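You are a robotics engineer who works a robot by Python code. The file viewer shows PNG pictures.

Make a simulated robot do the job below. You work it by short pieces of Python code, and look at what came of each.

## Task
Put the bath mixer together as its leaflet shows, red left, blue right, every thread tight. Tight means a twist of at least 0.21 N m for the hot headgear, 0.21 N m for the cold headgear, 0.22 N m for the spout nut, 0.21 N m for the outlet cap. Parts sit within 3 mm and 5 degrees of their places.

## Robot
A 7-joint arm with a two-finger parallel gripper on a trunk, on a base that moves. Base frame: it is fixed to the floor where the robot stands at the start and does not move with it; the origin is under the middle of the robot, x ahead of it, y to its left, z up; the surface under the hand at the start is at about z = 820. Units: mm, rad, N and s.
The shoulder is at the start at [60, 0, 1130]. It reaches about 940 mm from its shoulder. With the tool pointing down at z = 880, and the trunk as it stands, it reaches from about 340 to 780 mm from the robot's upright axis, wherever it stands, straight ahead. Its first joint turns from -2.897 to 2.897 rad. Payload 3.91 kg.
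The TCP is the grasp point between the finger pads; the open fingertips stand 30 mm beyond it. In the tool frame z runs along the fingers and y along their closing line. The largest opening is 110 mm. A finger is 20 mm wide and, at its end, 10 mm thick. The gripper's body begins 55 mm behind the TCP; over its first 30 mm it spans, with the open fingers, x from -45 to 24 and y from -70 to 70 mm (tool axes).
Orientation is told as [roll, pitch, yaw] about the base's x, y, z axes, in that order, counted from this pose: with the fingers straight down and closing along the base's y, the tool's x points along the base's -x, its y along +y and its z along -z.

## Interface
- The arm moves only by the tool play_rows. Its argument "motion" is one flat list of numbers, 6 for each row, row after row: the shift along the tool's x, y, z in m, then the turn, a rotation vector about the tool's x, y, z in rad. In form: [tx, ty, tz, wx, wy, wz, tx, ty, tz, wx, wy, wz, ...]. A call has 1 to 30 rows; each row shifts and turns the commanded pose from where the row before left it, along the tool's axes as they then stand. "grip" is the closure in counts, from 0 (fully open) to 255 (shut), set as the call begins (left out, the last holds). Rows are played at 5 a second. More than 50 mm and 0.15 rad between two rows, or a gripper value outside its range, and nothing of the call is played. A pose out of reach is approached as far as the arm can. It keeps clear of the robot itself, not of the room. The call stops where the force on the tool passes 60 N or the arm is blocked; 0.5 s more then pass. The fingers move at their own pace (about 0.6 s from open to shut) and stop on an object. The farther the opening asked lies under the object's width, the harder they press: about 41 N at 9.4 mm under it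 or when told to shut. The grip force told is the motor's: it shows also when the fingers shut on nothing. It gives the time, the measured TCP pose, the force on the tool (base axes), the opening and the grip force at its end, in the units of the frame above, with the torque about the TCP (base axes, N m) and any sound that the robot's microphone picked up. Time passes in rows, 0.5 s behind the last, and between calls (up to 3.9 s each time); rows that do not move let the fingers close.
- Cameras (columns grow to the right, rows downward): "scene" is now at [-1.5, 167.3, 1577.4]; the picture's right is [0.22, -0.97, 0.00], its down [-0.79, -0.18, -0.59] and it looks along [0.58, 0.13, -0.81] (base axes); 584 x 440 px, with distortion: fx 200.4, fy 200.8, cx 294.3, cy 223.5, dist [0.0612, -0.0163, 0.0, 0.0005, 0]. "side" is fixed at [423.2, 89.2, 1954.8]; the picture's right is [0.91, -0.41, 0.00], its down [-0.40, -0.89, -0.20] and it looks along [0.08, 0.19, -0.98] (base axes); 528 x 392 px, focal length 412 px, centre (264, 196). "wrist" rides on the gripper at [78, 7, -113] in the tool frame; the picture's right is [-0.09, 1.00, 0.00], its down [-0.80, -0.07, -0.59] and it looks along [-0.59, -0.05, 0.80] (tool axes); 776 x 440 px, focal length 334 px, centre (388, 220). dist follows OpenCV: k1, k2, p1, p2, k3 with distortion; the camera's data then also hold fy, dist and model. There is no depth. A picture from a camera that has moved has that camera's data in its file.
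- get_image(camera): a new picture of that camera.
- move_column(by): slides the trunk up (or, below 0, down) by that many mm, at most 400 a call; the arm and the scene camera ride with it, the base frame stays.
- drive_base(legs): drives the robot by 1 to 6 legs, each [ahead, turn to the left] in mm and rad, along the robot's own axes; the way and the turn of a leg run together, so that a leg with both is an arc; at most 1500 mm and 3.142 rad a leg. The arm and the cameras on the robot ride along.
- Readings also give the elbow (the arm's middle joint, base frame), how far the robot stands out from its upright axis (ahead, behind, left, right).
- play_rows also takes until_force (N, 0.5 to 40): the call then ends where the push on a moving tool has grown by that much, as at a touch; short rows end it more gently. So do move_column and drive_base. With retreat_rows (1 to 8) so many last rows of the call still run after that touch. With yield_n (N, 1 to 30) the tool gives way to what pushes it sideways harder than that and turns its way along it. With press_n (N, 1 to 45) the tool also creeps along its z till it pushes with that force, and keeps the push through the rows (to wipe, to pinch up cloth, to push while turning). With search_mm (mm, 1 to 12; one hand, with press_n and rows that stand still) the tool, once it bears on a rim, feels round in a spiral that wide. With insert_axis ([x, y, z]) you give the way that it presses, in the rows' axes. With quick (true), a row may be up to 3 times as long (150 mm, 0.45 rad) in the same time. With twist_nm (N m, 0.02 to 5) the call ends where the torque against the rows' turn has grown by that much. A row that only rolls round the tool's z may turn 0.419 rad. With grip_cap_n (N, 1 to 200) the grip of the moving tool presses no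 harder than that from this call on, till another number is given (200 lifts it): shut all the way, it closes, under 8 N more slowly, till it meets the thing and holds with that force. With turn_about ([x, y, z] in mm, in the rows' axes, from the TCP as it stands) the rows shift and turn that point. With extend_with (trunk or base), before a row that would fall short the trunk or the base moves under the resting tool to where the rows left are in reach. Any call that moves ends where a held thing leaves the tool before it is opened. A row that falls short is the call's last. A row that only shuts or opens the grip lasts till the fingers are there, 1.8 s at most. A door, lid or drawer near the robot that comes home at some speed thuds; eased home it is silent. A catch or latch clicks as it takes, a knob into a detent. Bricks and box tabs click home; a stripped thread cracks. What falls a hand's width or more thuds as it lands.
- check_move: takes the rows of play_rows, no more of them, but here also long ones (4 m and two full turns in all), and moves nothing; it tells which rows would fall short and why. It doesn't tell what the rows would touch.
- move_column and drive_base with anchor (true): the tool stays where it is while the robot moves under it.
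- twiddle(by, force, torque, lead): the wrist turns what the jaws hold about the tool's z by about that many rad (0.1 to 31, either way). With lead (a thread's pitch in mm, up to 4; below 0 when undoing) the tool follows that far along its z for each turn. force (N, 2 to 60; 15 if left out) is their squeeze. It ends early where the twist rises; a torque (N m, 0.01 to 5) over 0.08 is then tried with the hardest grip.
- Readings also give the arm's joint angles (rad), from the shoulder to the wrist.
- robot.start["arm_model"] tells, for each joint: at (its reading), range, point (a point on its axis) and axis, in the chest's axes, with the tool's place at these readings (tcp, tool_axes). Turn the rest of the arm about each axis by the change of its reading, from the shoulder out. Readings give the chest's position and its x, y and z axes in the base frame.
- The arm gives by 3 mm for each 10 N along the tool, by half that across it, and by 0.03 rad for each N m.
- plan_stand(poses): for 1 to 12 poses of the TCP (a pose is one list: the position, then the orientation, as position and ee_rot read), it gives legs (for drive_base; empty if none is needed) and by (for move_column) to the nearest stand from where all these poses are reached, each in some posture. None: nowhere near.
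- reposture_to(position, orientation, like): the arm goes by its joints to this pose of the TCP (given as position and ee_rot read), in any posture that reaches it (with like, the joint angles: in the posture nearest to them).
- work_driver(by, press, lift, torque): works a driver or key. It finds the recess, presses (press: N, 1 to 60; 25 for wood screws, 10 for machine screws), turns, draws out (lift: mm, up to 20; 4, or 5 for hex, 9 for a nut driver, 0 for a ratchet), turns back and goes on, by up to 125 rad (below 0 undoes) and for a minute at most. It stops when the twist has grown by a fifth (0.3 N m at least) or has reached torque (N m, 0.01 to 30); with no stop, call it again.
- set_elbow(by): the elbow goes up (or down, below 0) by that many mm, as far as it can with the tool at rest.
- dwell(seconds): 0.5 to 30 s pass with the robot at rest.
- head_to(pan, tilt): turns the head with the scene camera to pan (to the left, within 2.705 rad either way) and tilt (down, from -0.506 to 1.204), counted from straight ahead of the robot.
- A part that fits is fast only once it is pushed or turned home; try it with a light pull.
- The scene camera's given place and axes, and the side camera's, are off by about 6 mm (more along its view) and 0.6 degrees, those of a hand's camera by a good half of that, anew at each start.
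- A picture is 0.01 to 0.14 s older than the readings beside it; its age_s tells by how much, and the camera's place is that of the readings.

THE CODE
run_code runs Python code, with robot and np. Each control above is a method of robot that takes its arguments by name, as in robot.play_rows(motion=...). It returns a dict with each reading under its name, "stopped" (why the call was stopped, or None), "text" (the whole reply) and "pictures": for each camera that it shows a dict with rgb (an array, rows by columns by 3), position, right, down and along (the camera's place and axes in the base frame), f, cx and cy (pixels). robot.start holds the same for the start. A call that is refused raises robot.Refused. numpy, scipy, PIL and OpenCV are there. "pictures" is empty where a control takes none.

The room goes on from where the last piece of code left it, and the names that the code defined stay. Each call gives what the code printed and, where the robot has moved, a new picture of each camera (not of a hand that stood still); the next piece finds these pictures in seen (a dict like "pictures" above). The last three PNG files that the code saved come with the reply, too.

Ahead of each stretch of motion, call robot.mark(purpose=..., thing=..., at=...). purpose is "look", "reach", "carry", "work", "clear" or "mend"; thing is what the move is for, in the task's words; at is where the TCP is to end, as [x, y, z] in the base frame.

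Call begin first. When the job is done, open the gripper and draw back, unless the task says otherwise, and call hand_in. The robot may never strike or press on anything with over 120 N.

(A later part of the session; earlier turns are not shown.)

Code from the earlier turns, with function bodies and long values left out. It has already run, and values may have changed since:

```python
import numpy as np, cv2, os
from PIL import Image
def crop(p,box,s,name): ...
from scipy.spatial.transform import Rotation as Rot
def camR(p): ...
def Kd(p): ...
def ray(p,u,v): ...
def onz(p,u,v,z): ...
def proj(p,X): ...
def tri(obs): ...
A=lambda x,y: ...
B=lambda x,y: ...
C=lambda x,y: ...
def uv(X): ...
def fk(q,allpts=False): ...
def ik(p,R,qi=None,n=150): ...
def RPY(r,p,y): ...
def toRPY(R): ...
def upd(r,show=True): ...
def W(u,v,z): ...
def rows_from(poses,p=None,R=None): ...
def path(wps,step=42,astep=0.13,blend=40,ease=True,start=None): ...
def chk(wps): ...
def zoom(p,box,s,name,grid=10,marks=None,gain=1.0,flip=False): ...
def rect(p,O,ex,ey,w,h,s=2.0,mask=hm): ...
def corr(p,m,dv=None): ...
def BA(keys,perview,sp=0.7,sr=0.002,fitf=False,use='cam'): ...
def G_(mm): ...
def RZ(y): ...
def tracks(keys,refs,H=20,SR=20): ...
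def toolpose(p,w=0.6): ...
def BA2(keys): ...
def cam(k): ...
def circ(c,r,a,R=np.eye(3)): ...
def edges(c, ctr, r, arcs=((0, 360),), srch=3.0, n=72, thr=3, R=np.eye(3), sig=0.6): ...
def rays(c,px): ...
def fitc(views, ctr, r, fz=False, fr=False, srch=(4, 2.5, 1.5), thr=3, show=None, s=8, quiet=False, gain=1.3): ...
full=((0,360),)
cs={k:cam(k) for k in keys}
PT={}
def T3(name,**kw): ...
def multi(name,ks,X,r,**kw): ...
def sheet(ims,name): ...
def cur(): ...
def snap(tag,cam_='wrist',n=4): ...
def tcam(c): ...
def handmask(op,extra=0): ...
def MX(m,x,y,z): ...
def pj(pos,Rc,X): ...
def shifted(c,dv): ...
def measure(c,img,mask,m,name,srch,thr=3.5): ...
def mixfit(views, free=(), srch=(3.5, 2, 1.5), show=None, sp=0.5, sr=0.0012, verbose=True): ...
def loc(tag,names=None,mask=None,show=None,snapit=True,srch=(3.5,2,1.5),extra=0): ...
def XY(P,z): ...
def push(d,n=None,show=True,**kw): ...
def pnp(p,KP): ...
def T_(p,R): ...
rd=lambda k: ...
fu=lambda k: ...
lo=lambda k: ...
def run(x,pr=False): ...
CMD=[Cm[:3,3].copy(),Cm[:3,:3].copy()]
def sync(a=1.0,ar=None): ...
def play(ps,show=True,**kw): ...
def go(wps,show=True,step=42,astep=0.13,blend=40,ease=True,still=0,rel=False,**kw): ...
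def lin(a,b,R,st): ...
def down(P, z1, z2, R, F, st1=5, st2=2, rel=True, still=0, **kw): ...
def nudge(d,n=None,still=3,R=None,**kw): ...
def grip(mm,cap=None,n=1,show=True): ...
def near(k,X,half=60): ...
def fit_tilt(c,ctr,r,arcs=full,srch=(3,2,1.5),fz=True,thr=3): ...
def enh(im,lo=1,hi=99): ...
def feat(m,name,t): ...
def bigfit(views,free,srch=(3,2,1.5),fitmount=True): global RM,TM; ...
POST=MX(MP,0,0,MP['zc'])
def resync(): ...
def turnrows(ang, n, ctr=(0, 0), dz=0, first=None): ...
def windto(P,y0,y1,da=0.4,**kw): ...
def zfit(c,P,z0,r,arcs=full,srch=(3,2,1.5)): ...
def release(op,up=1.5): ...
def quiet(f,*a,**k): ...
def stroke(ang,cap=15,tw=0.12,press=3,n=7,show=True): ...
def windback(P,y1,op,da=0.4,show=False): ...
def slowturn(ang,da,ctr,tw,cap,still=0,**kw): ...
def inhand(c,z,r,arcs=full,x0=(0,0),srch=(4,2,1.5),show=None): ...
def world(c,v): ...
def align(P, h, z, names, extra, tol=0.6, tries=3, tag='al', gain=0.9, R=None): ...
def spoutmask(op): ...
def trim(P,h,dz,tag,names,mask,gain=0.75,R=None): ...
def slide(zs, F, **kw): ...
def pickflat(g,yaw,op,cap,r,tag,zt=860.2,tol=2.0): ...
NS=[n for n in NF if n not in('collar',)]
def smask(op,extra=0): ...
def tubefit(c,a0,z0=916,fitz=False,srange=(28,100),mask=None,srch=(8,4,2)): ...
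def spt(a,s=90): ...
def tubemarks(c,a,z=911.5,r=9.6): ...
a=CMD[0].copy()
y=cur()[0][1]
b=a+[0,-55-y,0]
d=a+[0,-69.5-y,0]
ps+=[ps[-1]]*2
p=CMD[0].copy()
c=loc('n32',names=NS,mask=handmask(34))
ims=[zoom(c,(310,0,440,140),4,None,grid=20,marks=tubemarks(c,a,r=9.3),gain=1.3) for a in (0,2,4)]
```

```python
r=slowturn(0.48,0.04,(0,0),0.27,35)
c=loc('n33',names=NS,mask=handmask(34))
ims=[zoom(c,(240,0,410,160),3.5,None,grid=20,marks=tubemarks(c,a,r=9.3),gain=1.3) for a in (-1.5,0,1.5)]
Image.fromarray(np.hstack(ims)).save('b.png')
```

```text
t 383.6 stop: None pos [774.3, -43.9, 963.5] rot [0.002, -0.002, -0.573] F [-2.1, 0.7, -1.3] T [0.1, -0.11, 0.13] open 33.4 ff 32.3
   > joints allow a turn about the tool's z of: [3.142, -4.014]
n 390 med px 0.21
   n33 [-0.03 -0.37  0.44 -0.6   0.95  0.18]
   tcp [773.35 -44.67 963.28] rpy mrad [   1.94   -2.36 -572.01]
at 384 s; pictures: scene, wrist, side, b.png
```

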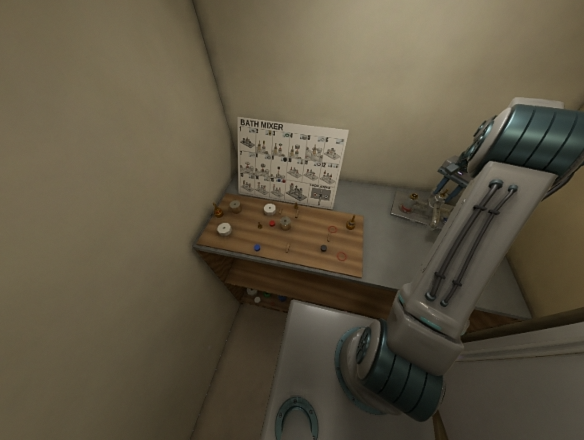

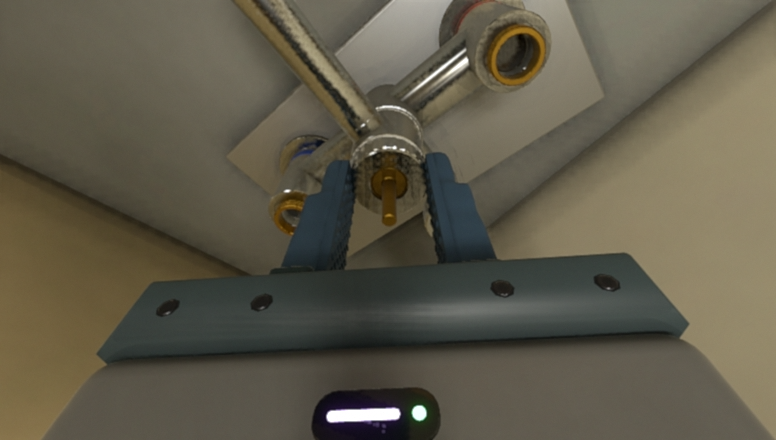

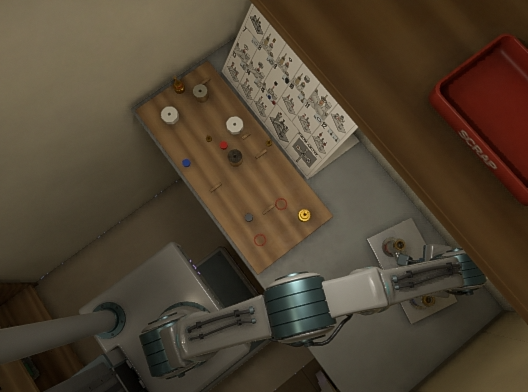

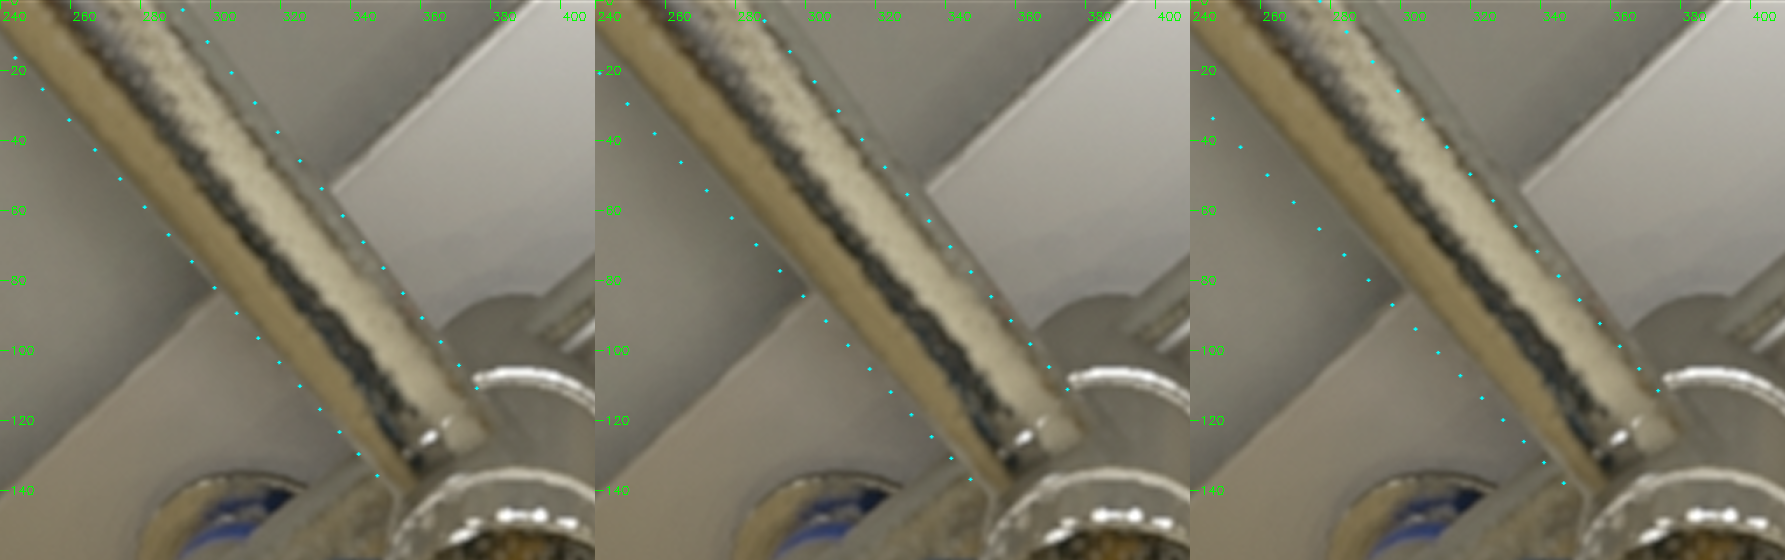

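```python
r=upd(robot.dwell(seconds=0.5)); T0=r['torque'][2]; print('start twist',T0)
r=slowturn(0.24,0.02,(0,0),max(0.1,0.33-T0),40)
```

```text
t 384.1 stop: None pos [774.3, -43.9, 963.5] rot [0.002, -0.003, -0.575] F [-0.7, -0.1, -3.7] T [-0.04, -0.06, 0.12] open 33.4 ff 32.1
   > mean force: [-1.34, -0.15, -2.31]
start twist 0.12
t 385.2 stop: stopped in row 4: the torque grew by the amount asked; the commanded pose is now the measured one pos [774.4, -44.0, 963.5] rot [0.002, -0.002, -0.585] F [-1.6, -0.5, 0.1] T [0.0, -0.05, -0.06] open 33.3 ff 40.7
   > joints allow a turn about the tool's z of: [3.142, -4.014]
   > stopped in row 4: the torque grew by the amount asked; the commanded pose is now the measured one
at 385 s; pictures: scene, wrist, side
```

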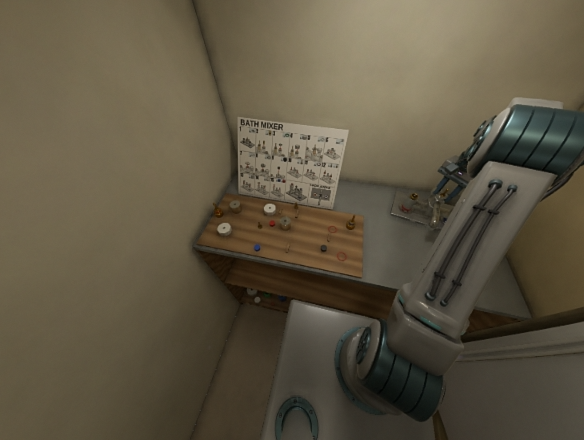

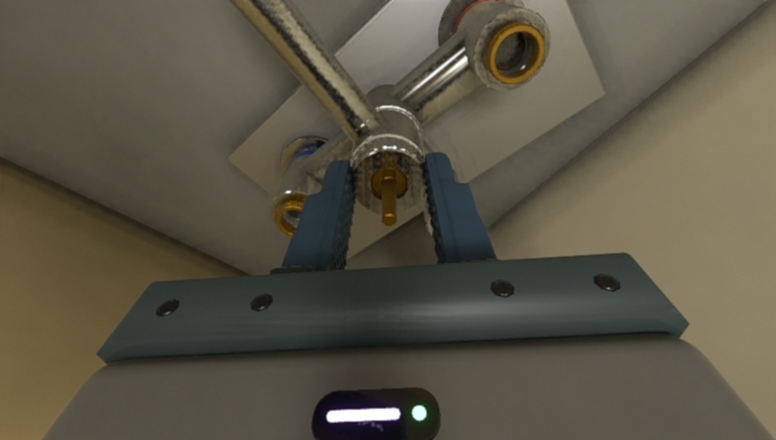

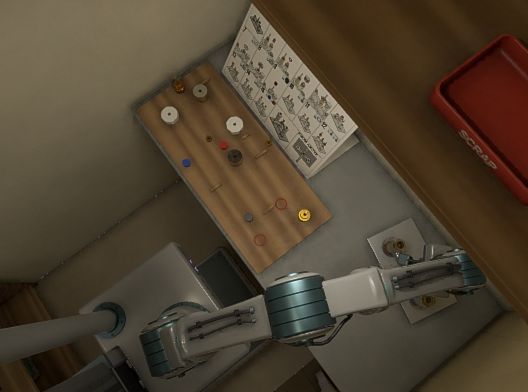

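```python
CMD[0]=cur()[0]; sync(0,0.6)
robot.mark(purpose='mend',thing='spout',at=[678,-61,937])
nudge([0,0,0],n=1,still=0,grip=G_(45),show=False)
r=go([(XY(POST,980),RZ(-0.5)),(np.array([680,-47,975.]),RZ(0.03)),(np.array([678,-48,937.]),RZ(0.05))],step=28,blend=18,grip=G_(45))
a=CMD[0].copy(); y=cur()[0][1]; b=a+[0,-55-y,0]; d=a+[0,-65-y,0]
ps=lin(a,b,CMD[1],4)+lin(b,d,CMD[1],2); ps+=[ps[-1]]*2
r=play(ps,until_force=17)
c=snap('n34'); print(c['tcp'])
ims=[zoom(c,(350,60,470,280),4,None,grid=20,marks=tubemarks(c,a,r=9.5),gain=1.3) for a in (-2,-1,0)]
Image.fromarray(np.hstack(ims)).save('a.png')
```

```text
t 388.6 stop: None pos [688.6, 0.1, 955.4] rot [-0.028, -0.024, -0.459] F [0.1, 2.8, 42.4] T [-1.38, 0.22, -0.1] open 44.8 ff 0.0
   > joints allow a turn about the tool's z of: [3.491, -4.189]
   meas-aim [10.6 48.1 18.4] [ -32.64  -18.01 -509.28] q [0.175, 0.497, -0.182, 1.756, 0.068, 0.885, 0.307]
t 390.2 stop: stopped in row 5: the force on the tool changed by as much as was asked; the commanded pose now lies on the row's line, as far along as the tool got pos [684.9, -3.2, 955.7] rot [-0.014, -0.03, -0.451] F [5.9, 5.0, 10.0] T [-0.18, -0.07, 0.16] open 44.4 ff 0.2
   > joints allow a turn about the tool's z of: [3.491, -4.189]
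   > stopped in row 5: the force on the tool changed by as much as was asked; the commanded pose now lies on the row's line, as far along as the tool got
[684.36  -3.69 955.43]
at 390 s; pictures: scene, wrist, side, a.png
```

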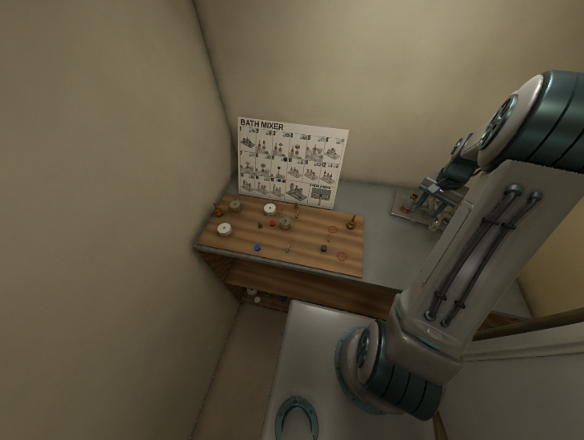

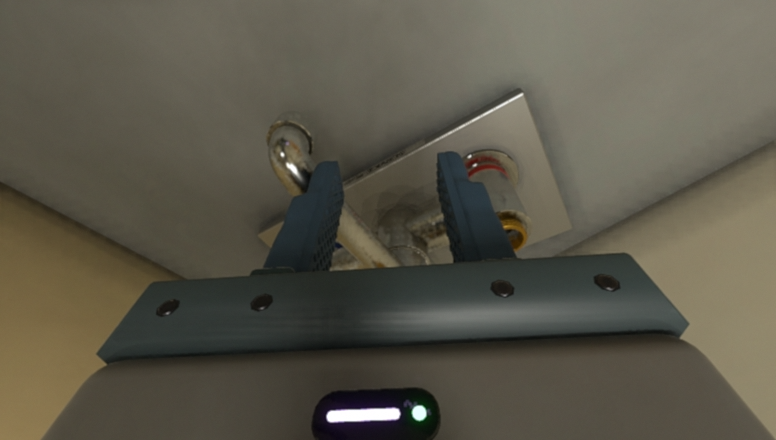

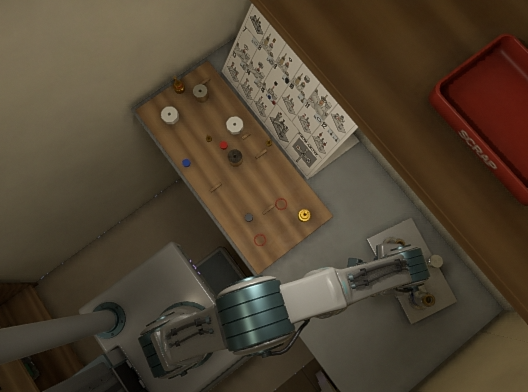

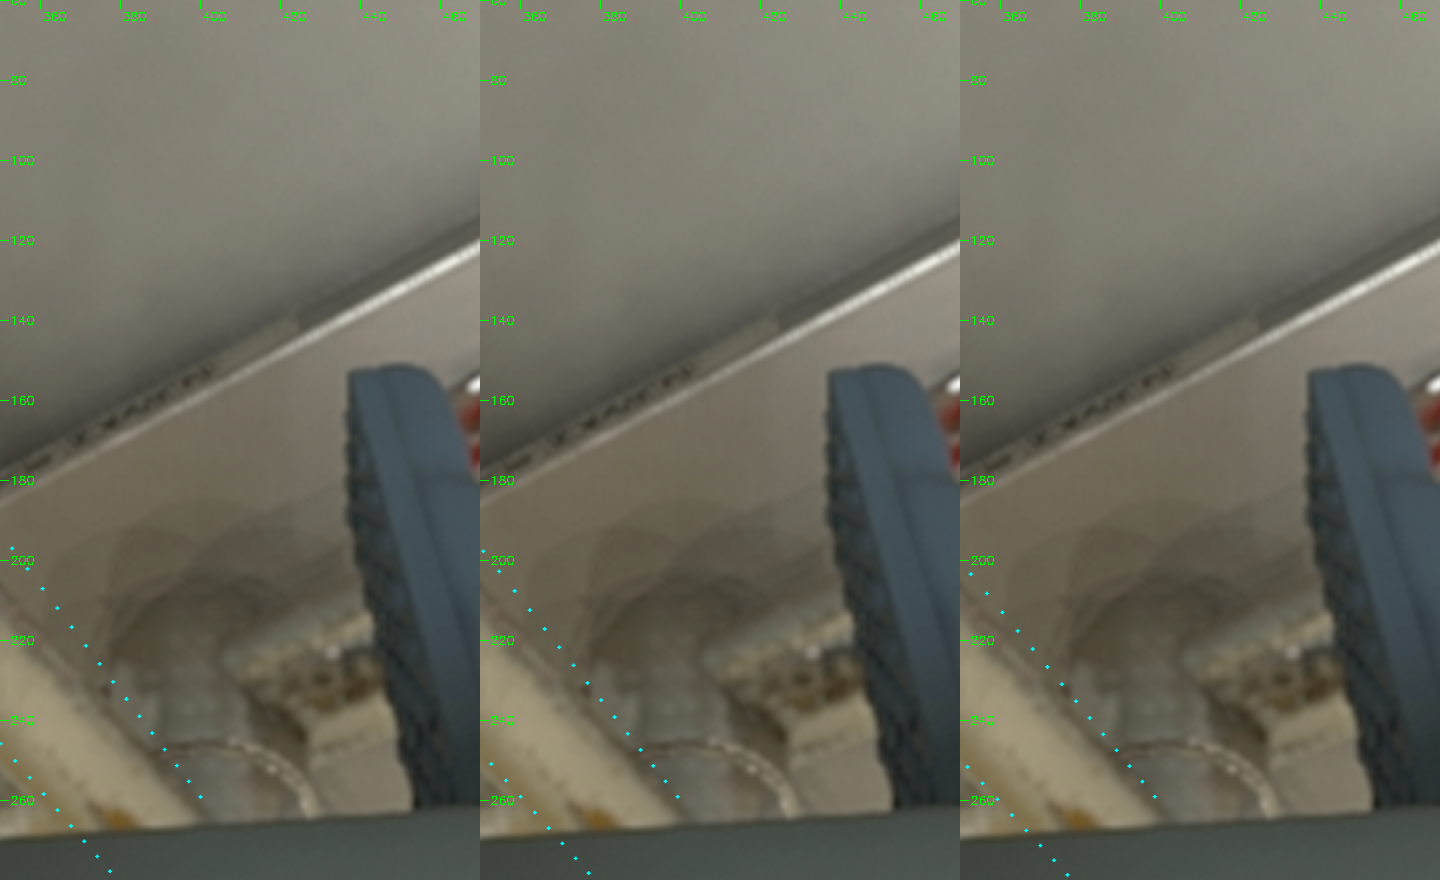

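```python
CMD[0],CMD[1]=cur()
robot.mark(purpose='mend',thing='spout',at=[678,-47,972])
p=CMD[0].copy()
r=go([(p+[0,0,16],RZ(-0.43)),(np.array([678,-47,972.]),RZ(0.05))],step=22,blend=10,grip=G_(45))
c=snap('n35'); print(c['tcp'])
ims=[zoom(c,(330,60,450,280),4,None,grid=20,marks=tubemarks(c,a,r=9.5),gain=1.3) for a in (-2,0,2)]
Image.fromarray(np.hstack(ims)).save('a.png')
```

```text
t 391.8 stop: None pos [676.5, -46.9, 967.6] rot [0.009, 0.012, 0.044] F [-0.3, -0.4, 0.1] T [0.03, 0.0, -0.01] open 45.5 ff 0.1
   > joints allow a turn about the tool's z of: [4.014, -3.665]
   meas-aim [-1.5  0.1 -4.4] [ 8.43 12.41 -6.05] q [0.375, 0.469, -0.07, 1.747, 0.047, 0.941, -0.283]
[676.6  -47.18 967.76]
at 392 s; pictures: scene, wrist, side, a.png
```

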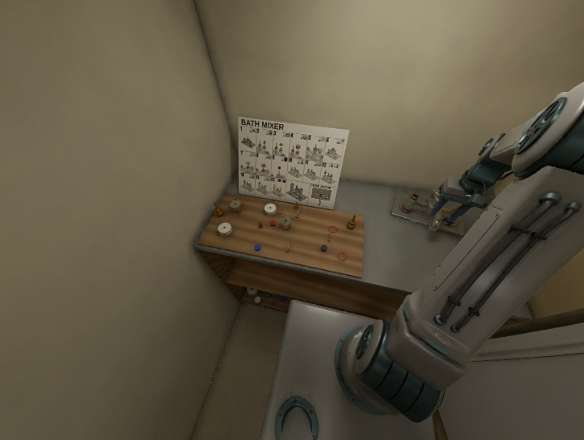

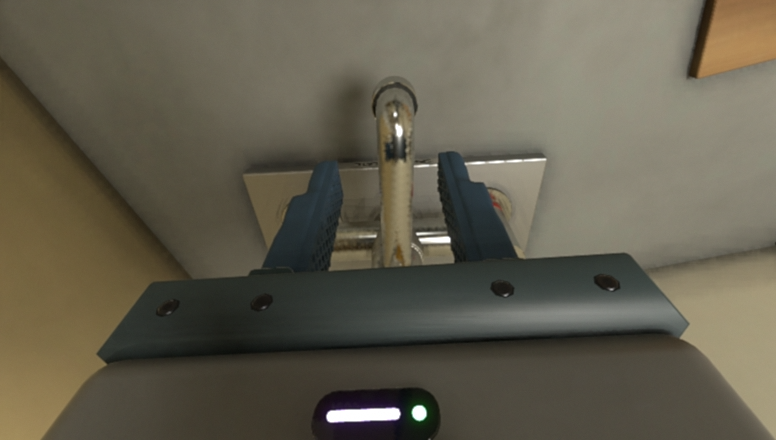

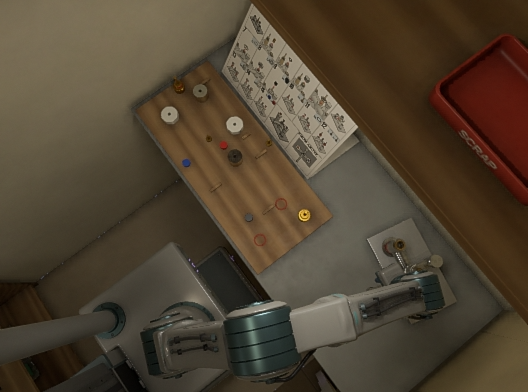

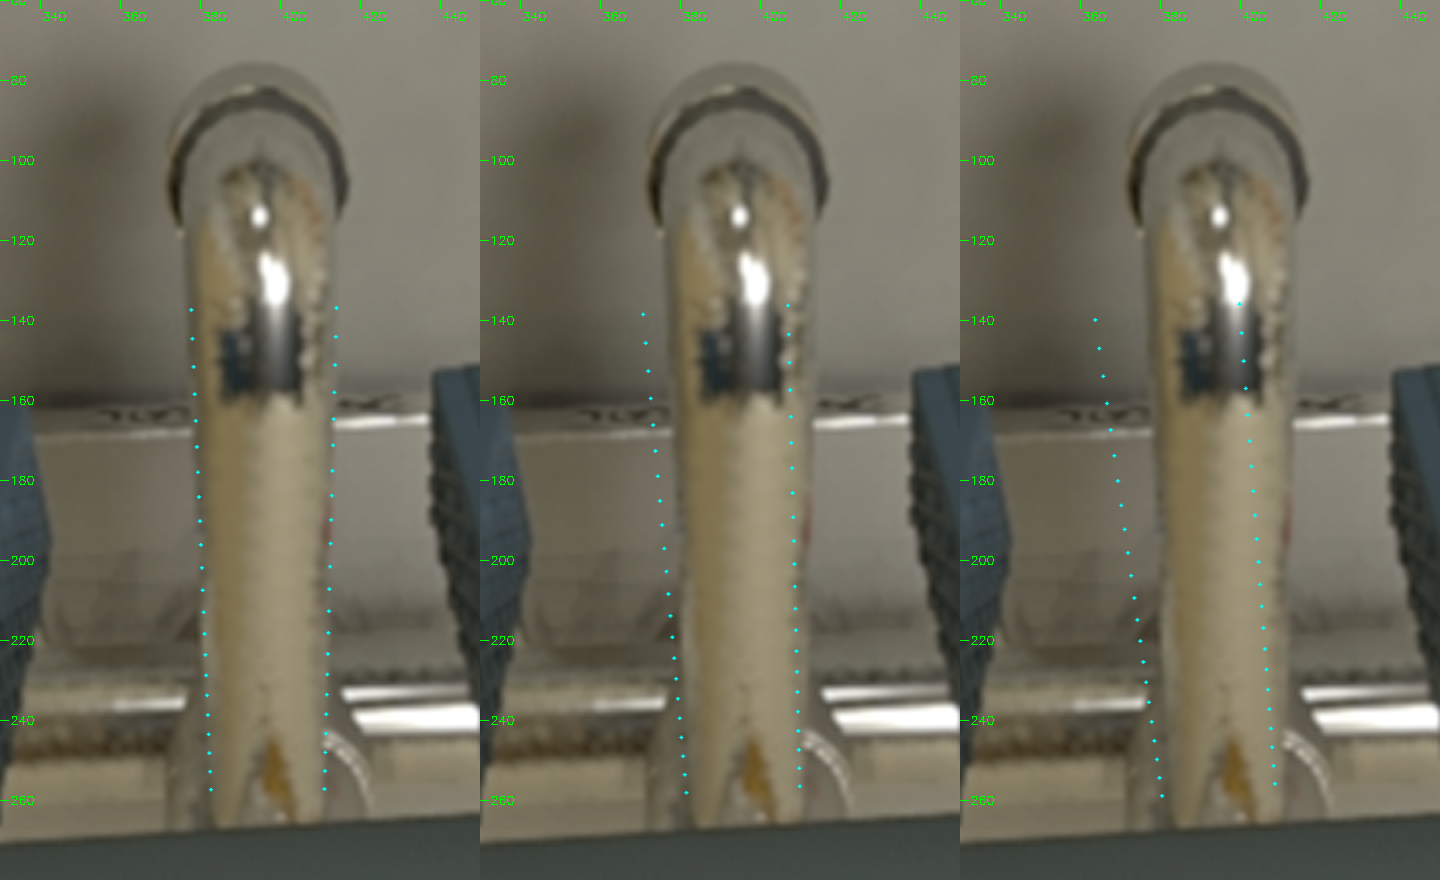

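```python
if '_play0' not in globals(): _play0=play
def guard():
    p,R=cur(); dp=np.linalg.norm(p-CMD[0]); da=Rot.from_matrix(R@CMD[1].T).magnitude()
    if dp>9 or da>0.04: raise RuntimeError(f'tracked pose is stale: {dp:.1f} mm {da:.3f} rad')
def play(ps,show=True,**kw):
    guard(); return _play0(ps,show,**kw)
def reset(): CMD[0],CMD[1]=cur()
sync(0.8,0.7)
robot.mark(purpose='mend',thing='spout',at=[678,-60,937])
r=go([(np.array([678,-49,937.]),RZ(0.05))],step=15,until_force=8)
assert not r['stopped']
a=CMD[0].copy(); y=cur()[0][1]; b=a+[0,-56-y,0]; d=a+[0,-65-y,0]
ps=lin(a,b,CMD[1],4)+lin(b,d,CMD[1],2); ps+=[ps[-1]]*2
r=play(ps,until_force=17)
c=snap('n36'); print(c['tcp'])
ims=[zoom(c,(350,60,470,280),4,None,grid=20,marks=tubemarks(c,a,r=9.5),gain=1.3) for a in (-2,-1,0)]
Image.fromarray(np.hstack(ims)).save('a.png')
```

```text
t 393.5 stop: None pos [677.3, -49.9, 936.9] rot [0.004, 0.002, 0.051] F [-1.3, -0.8, 0.0] T [-0.03, -0.03, 0.04] open 45.5 ff 0.1
   > joints allow a turn about the tool's z of: [4.189, -3.665]
   meas-aim [-0.7 -0.9 -0.1] [3.89 2.2  1.  ] q [0.379, 0.51, -0.066, 1.784, 0.049, 0.853, -0.293]
t 395.5 stop: None pos [677.2, -58.0, 935.7] rot [0.015, 0.002, 0.046] F [-0.9, 14.7, 1.4] T [0.21, 0.03, -0.09] open 46.8 ff 7.5
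   > mean force: [-1.6, 14.91, 0.87]
   > joints allow a turn about the tool's z of: [4.189, -3.491]
[676.87 -58.21 936.4 ]
at 396 s; pictures: scene, wrist, side, a.png
```

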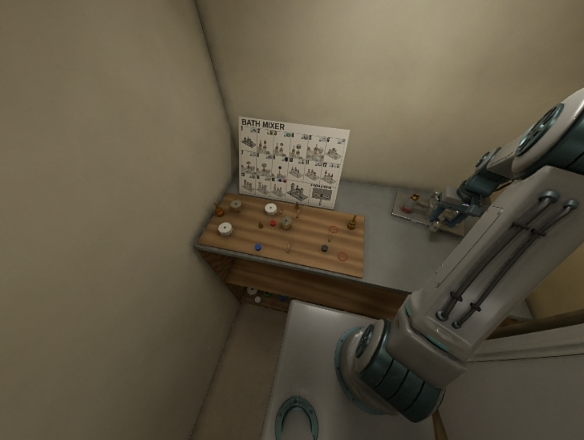

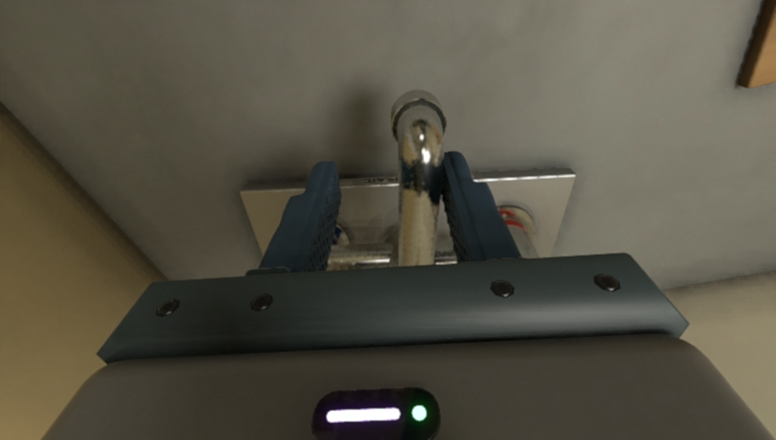

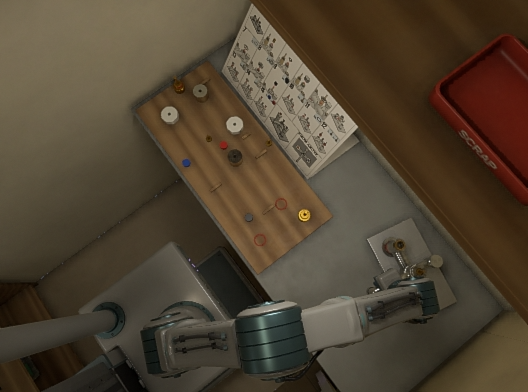

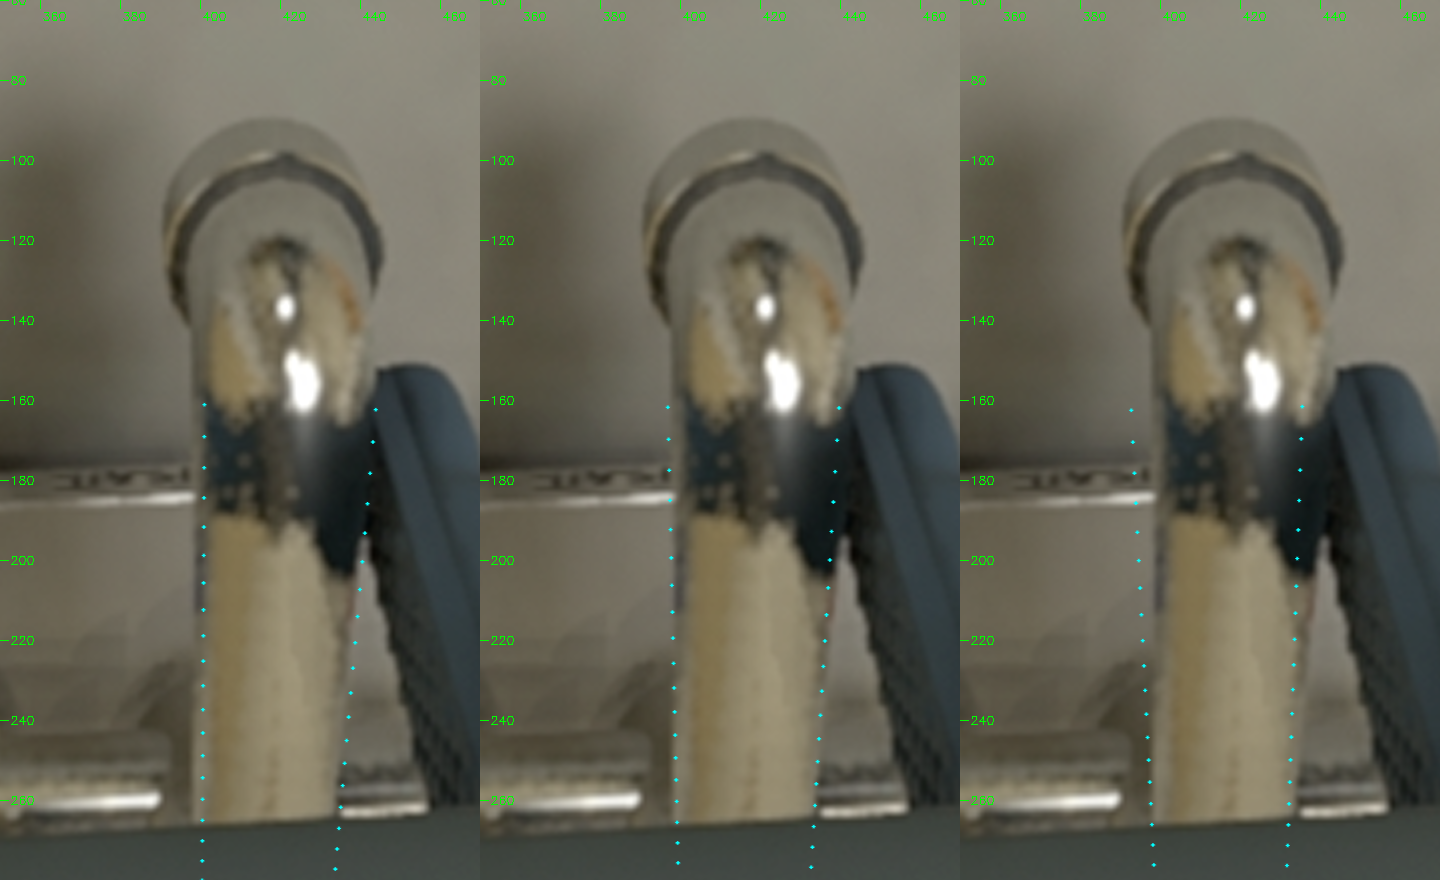

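```python
r=nudge([0,-4,0],n=3,still=2,until_force=7)
c=snap('n37'); print(c['tcp'])
ims=[zoom(c,(350,60,470,280),4,None,grid=20,marks=tubemarks(c,a,r=9.5),gain=1.3) for a in (-2,-1,0)]
Image.fromarray(np.hstack(ims)).save('a.png')
```

```text
t 396.7 stop: None pos [677.7, -62.3, 936.2] rot [0.015, 0.003, 0.046] F [-2.9, 14.9, 0.8] T [0.21, 0.04, -0.07] open 46.8 ff 7.4
   > mean force: [-3.57, 15.72, 0.52]
   > joints allow a turn about the tool's z of: [4.189, -3.491]
[676.81 -61.98 935.63]
at 397 s; pictures: scene, wrist, side, a.png
```

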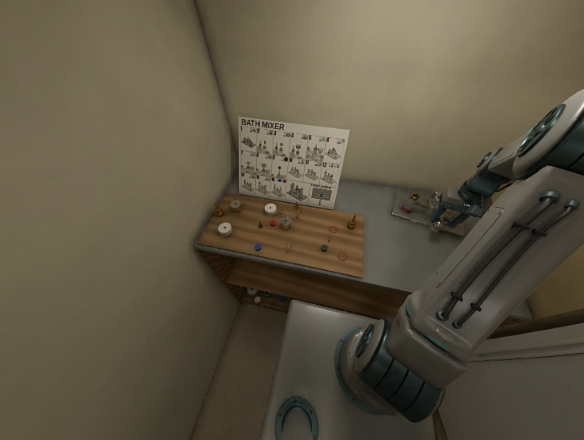

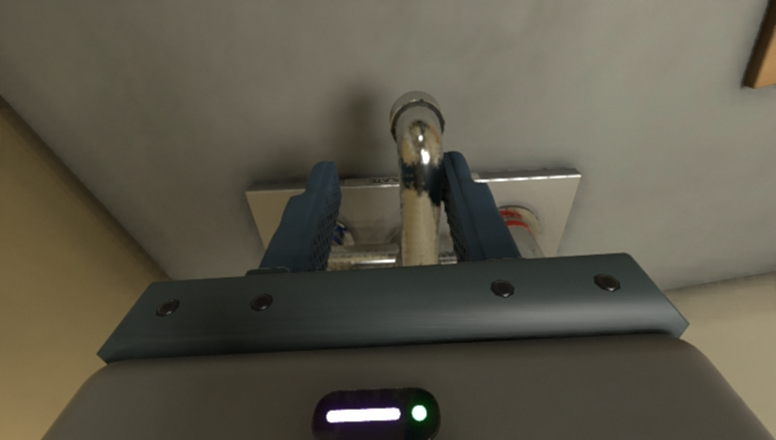

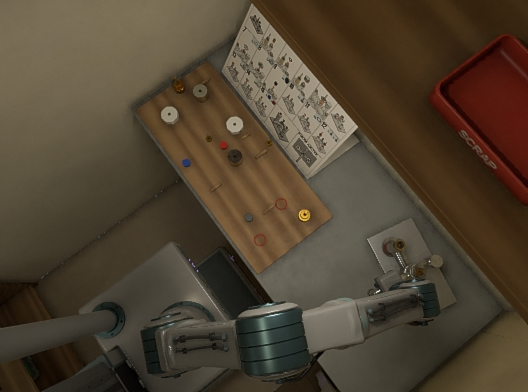

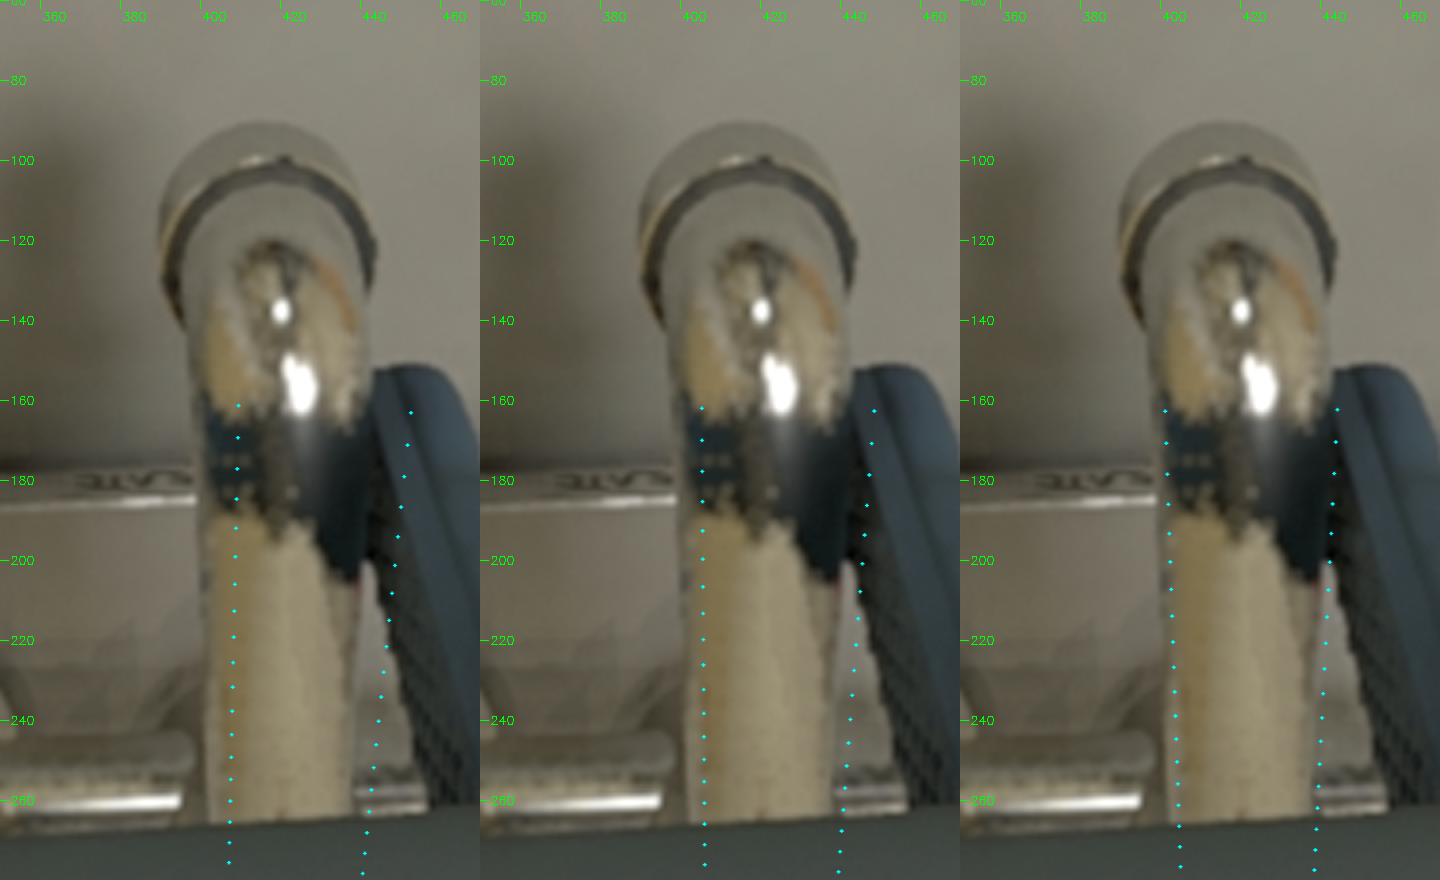

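```python
def crops(X,h=45,s=5,keys=None,gain=1.5,maxn=8,dmax=420):
    out=[]
    for k in (keys or cs.keys()):
        c=cs[k]; d=(np.array(X)-c['position'])@c['along']
        if d<30 or np.linalg.norm(X-c['position'])>dmax: continue
        q=proj(c,X)
        if 10<q[0]<766 and 10<q[1]<255: out.append((np.linalg.norm(X-c['position']),k,q))
    out.sort(key=lambda a:a[0]); ims=[]
    for d,k,q in out[:maxn]:
        im=zoom(cs[k],(q[0]-h,q[1]-h,q[0]+h,q[1]+h),s,None,gain=gain)[:2*h*s-1,:2*h*s-1].copy(); cv2.putText(im,f'{k} {d:.0f}',(20,2*h*s-15),0,0.7,(255,255,0),2); ims.append(im)
    print([(k,int(d)) for d,k,q in out])
    return ims
def tile(ims,name,n=4):
    rows=[np.hstack(ims[i:i+n]) for i in range(0,len(ims),n)]; sheet(rows,name)
tile(crops(np.array([452,265.7,838.])),'a.png')
for k in ('L1','L2','L3'): print(k,cs[k]['position'])
Image.fromarray(np.vstack([zoom(cs[k],(0,0,776,290),2,None,grid=50,gain=1.3,flip=True) for k in ('L1','L2','L3')])).save('b.png')
```

```text
[('b2a', 142), ('b2b', 143), ('b1', 167), ('a3', 222), ('a2a', 223), ('a1', 240)]
L1 [ 470.38  371.68 1109.07]
L2 [ 471.16  371.42 1009.11]
L3 [ 438.05  449.61 1039.25]
at 397 s; pictures: a.png, b.png
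```

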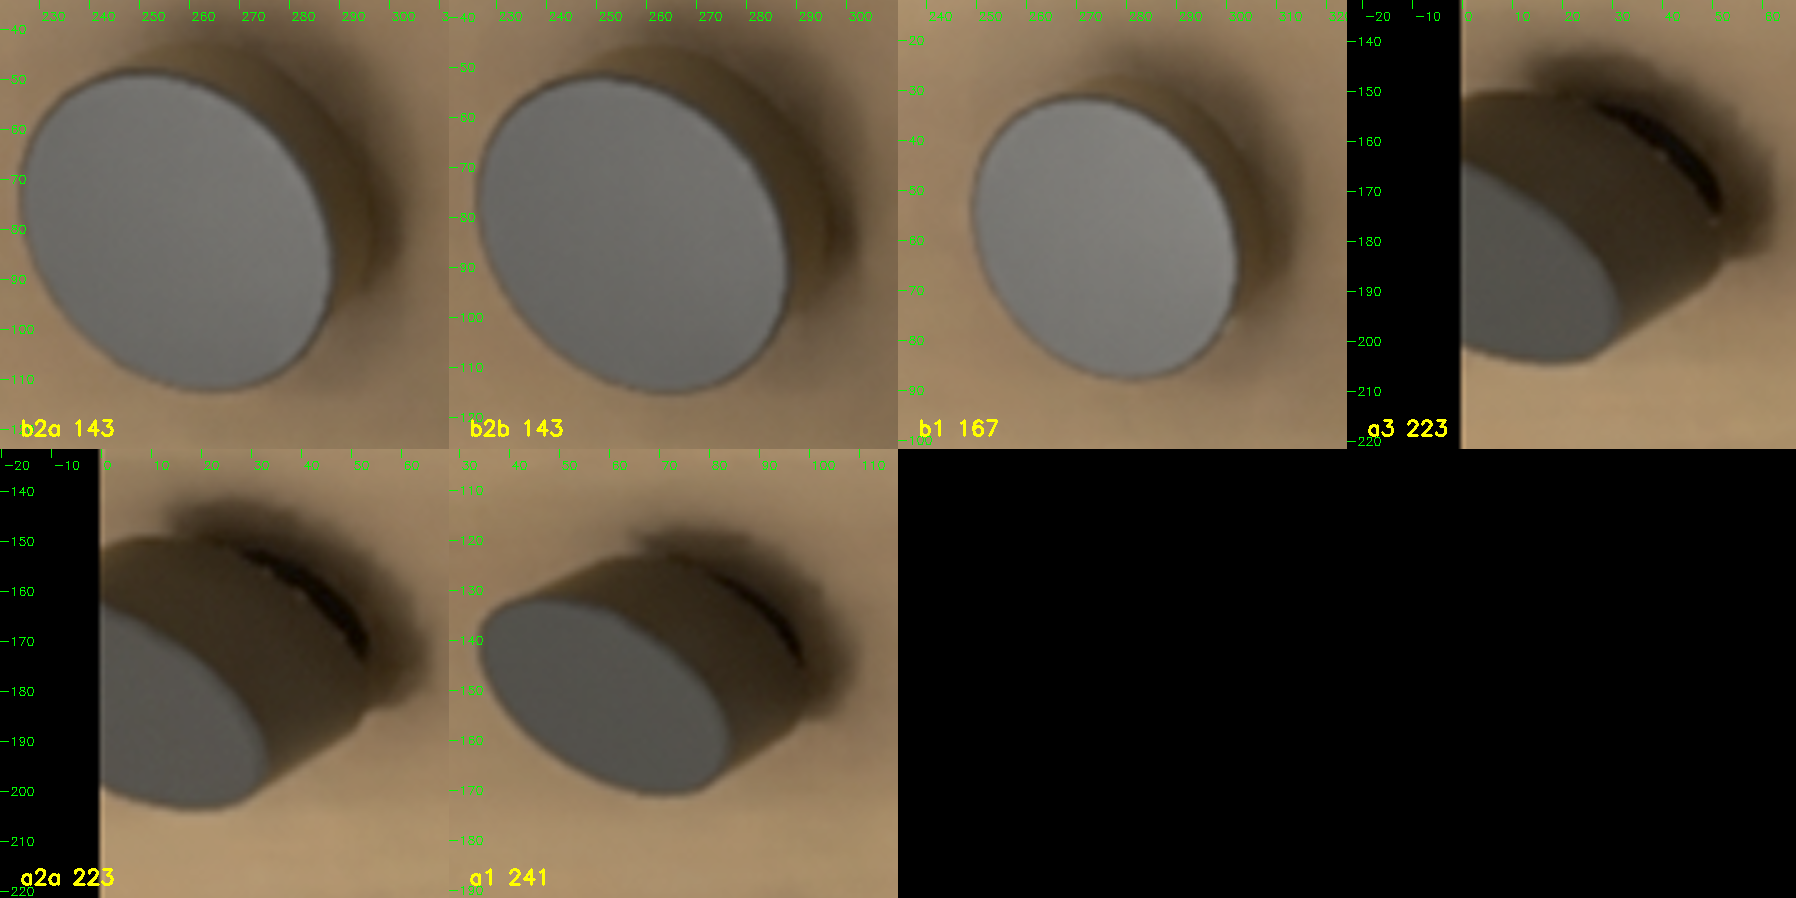

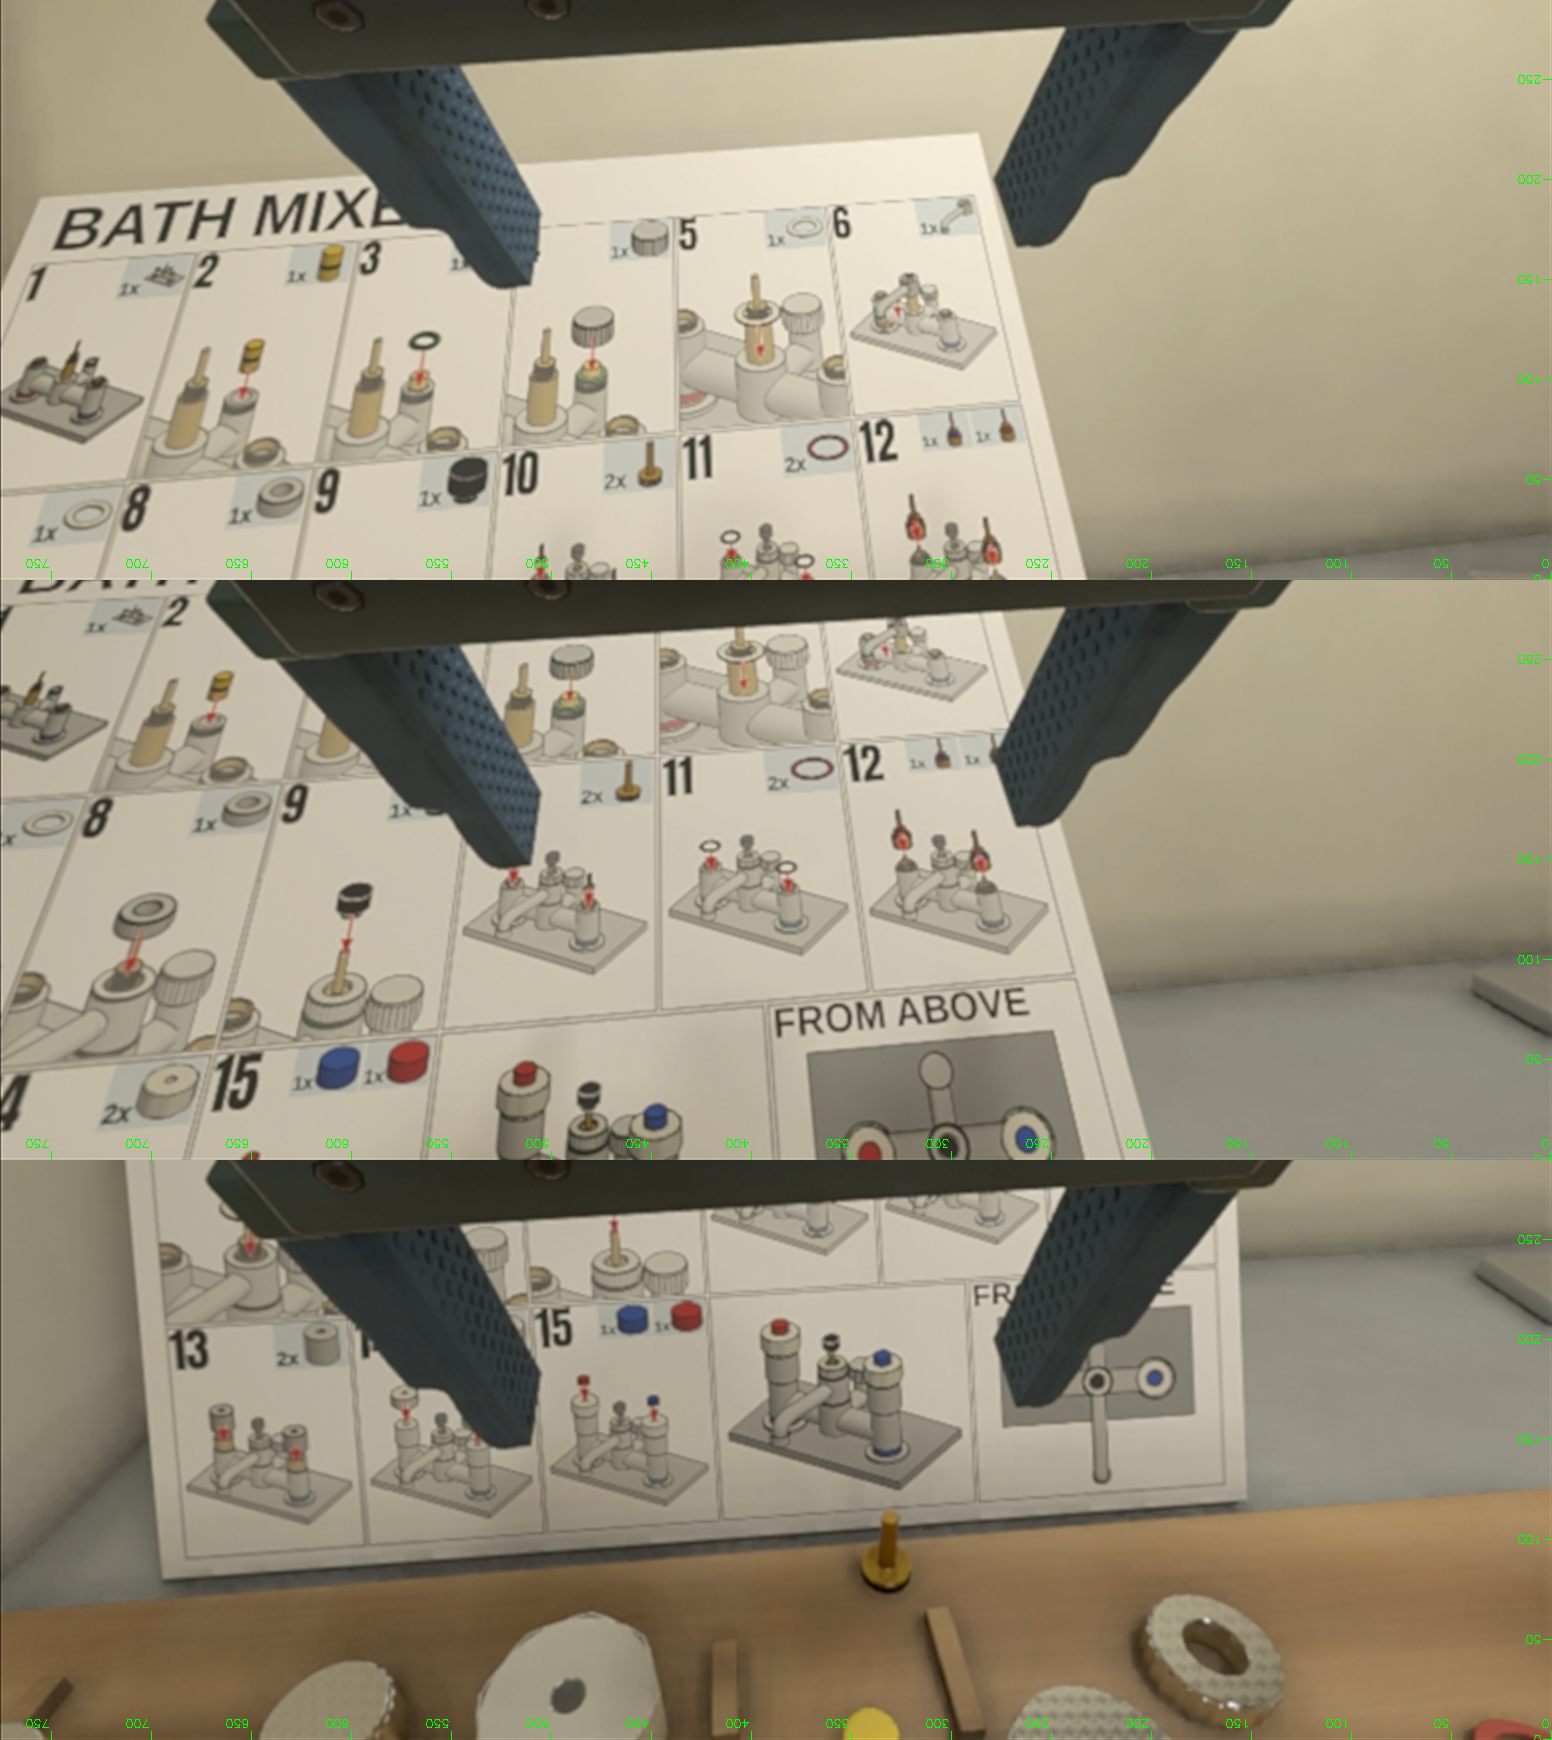

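```python
im=multi('knob',{'b2a':full,'b1':full,'a1':full,'b2b':full},[452,265.7,845],10.5)
x=PT['knob']
im2=multi('knobbot',{'b2a':near('b2a',x[:3],50),'a1':near('a1',x[:3],70),'a2a':near('a2a',x[:3],50)},[x[0],x[1],x[2]-11],x[3],fr=True)
sheet([im,im2],'a.png')
for k in ('b2a','b1','a1'): zfit(cs[k],x,x[2]-11,x[3],near(k,x[:3],60))
Image.fromarray(np.hstack([zoom(cs['L1'],(515,25,570,75),10,None,flip=True),zoom(cs['L2'],(570,105,625,155),10,None,flip=True),zoom(cs['L2'],(455,0,510,50),10,None,flip=True)])).save('b.png')
```

```text
knob: circle [451.58 264.86 845.74] dia 21.47 med res px 0.33 [58, 29, 69, 72]
knobbot: circle [451.19 265.49 835.29] dia 21.47 med res px 0.19 [11, 17, 10]
   top if centred [451.23 264.54 833.67] dia 21.55
   top if centred [452.51 265.69 832.05] dia 22.34
   top if centred [454.25 266.67 849.44] dia 52.18
at 397 s; pictures: t.png, a.png, b.png
```

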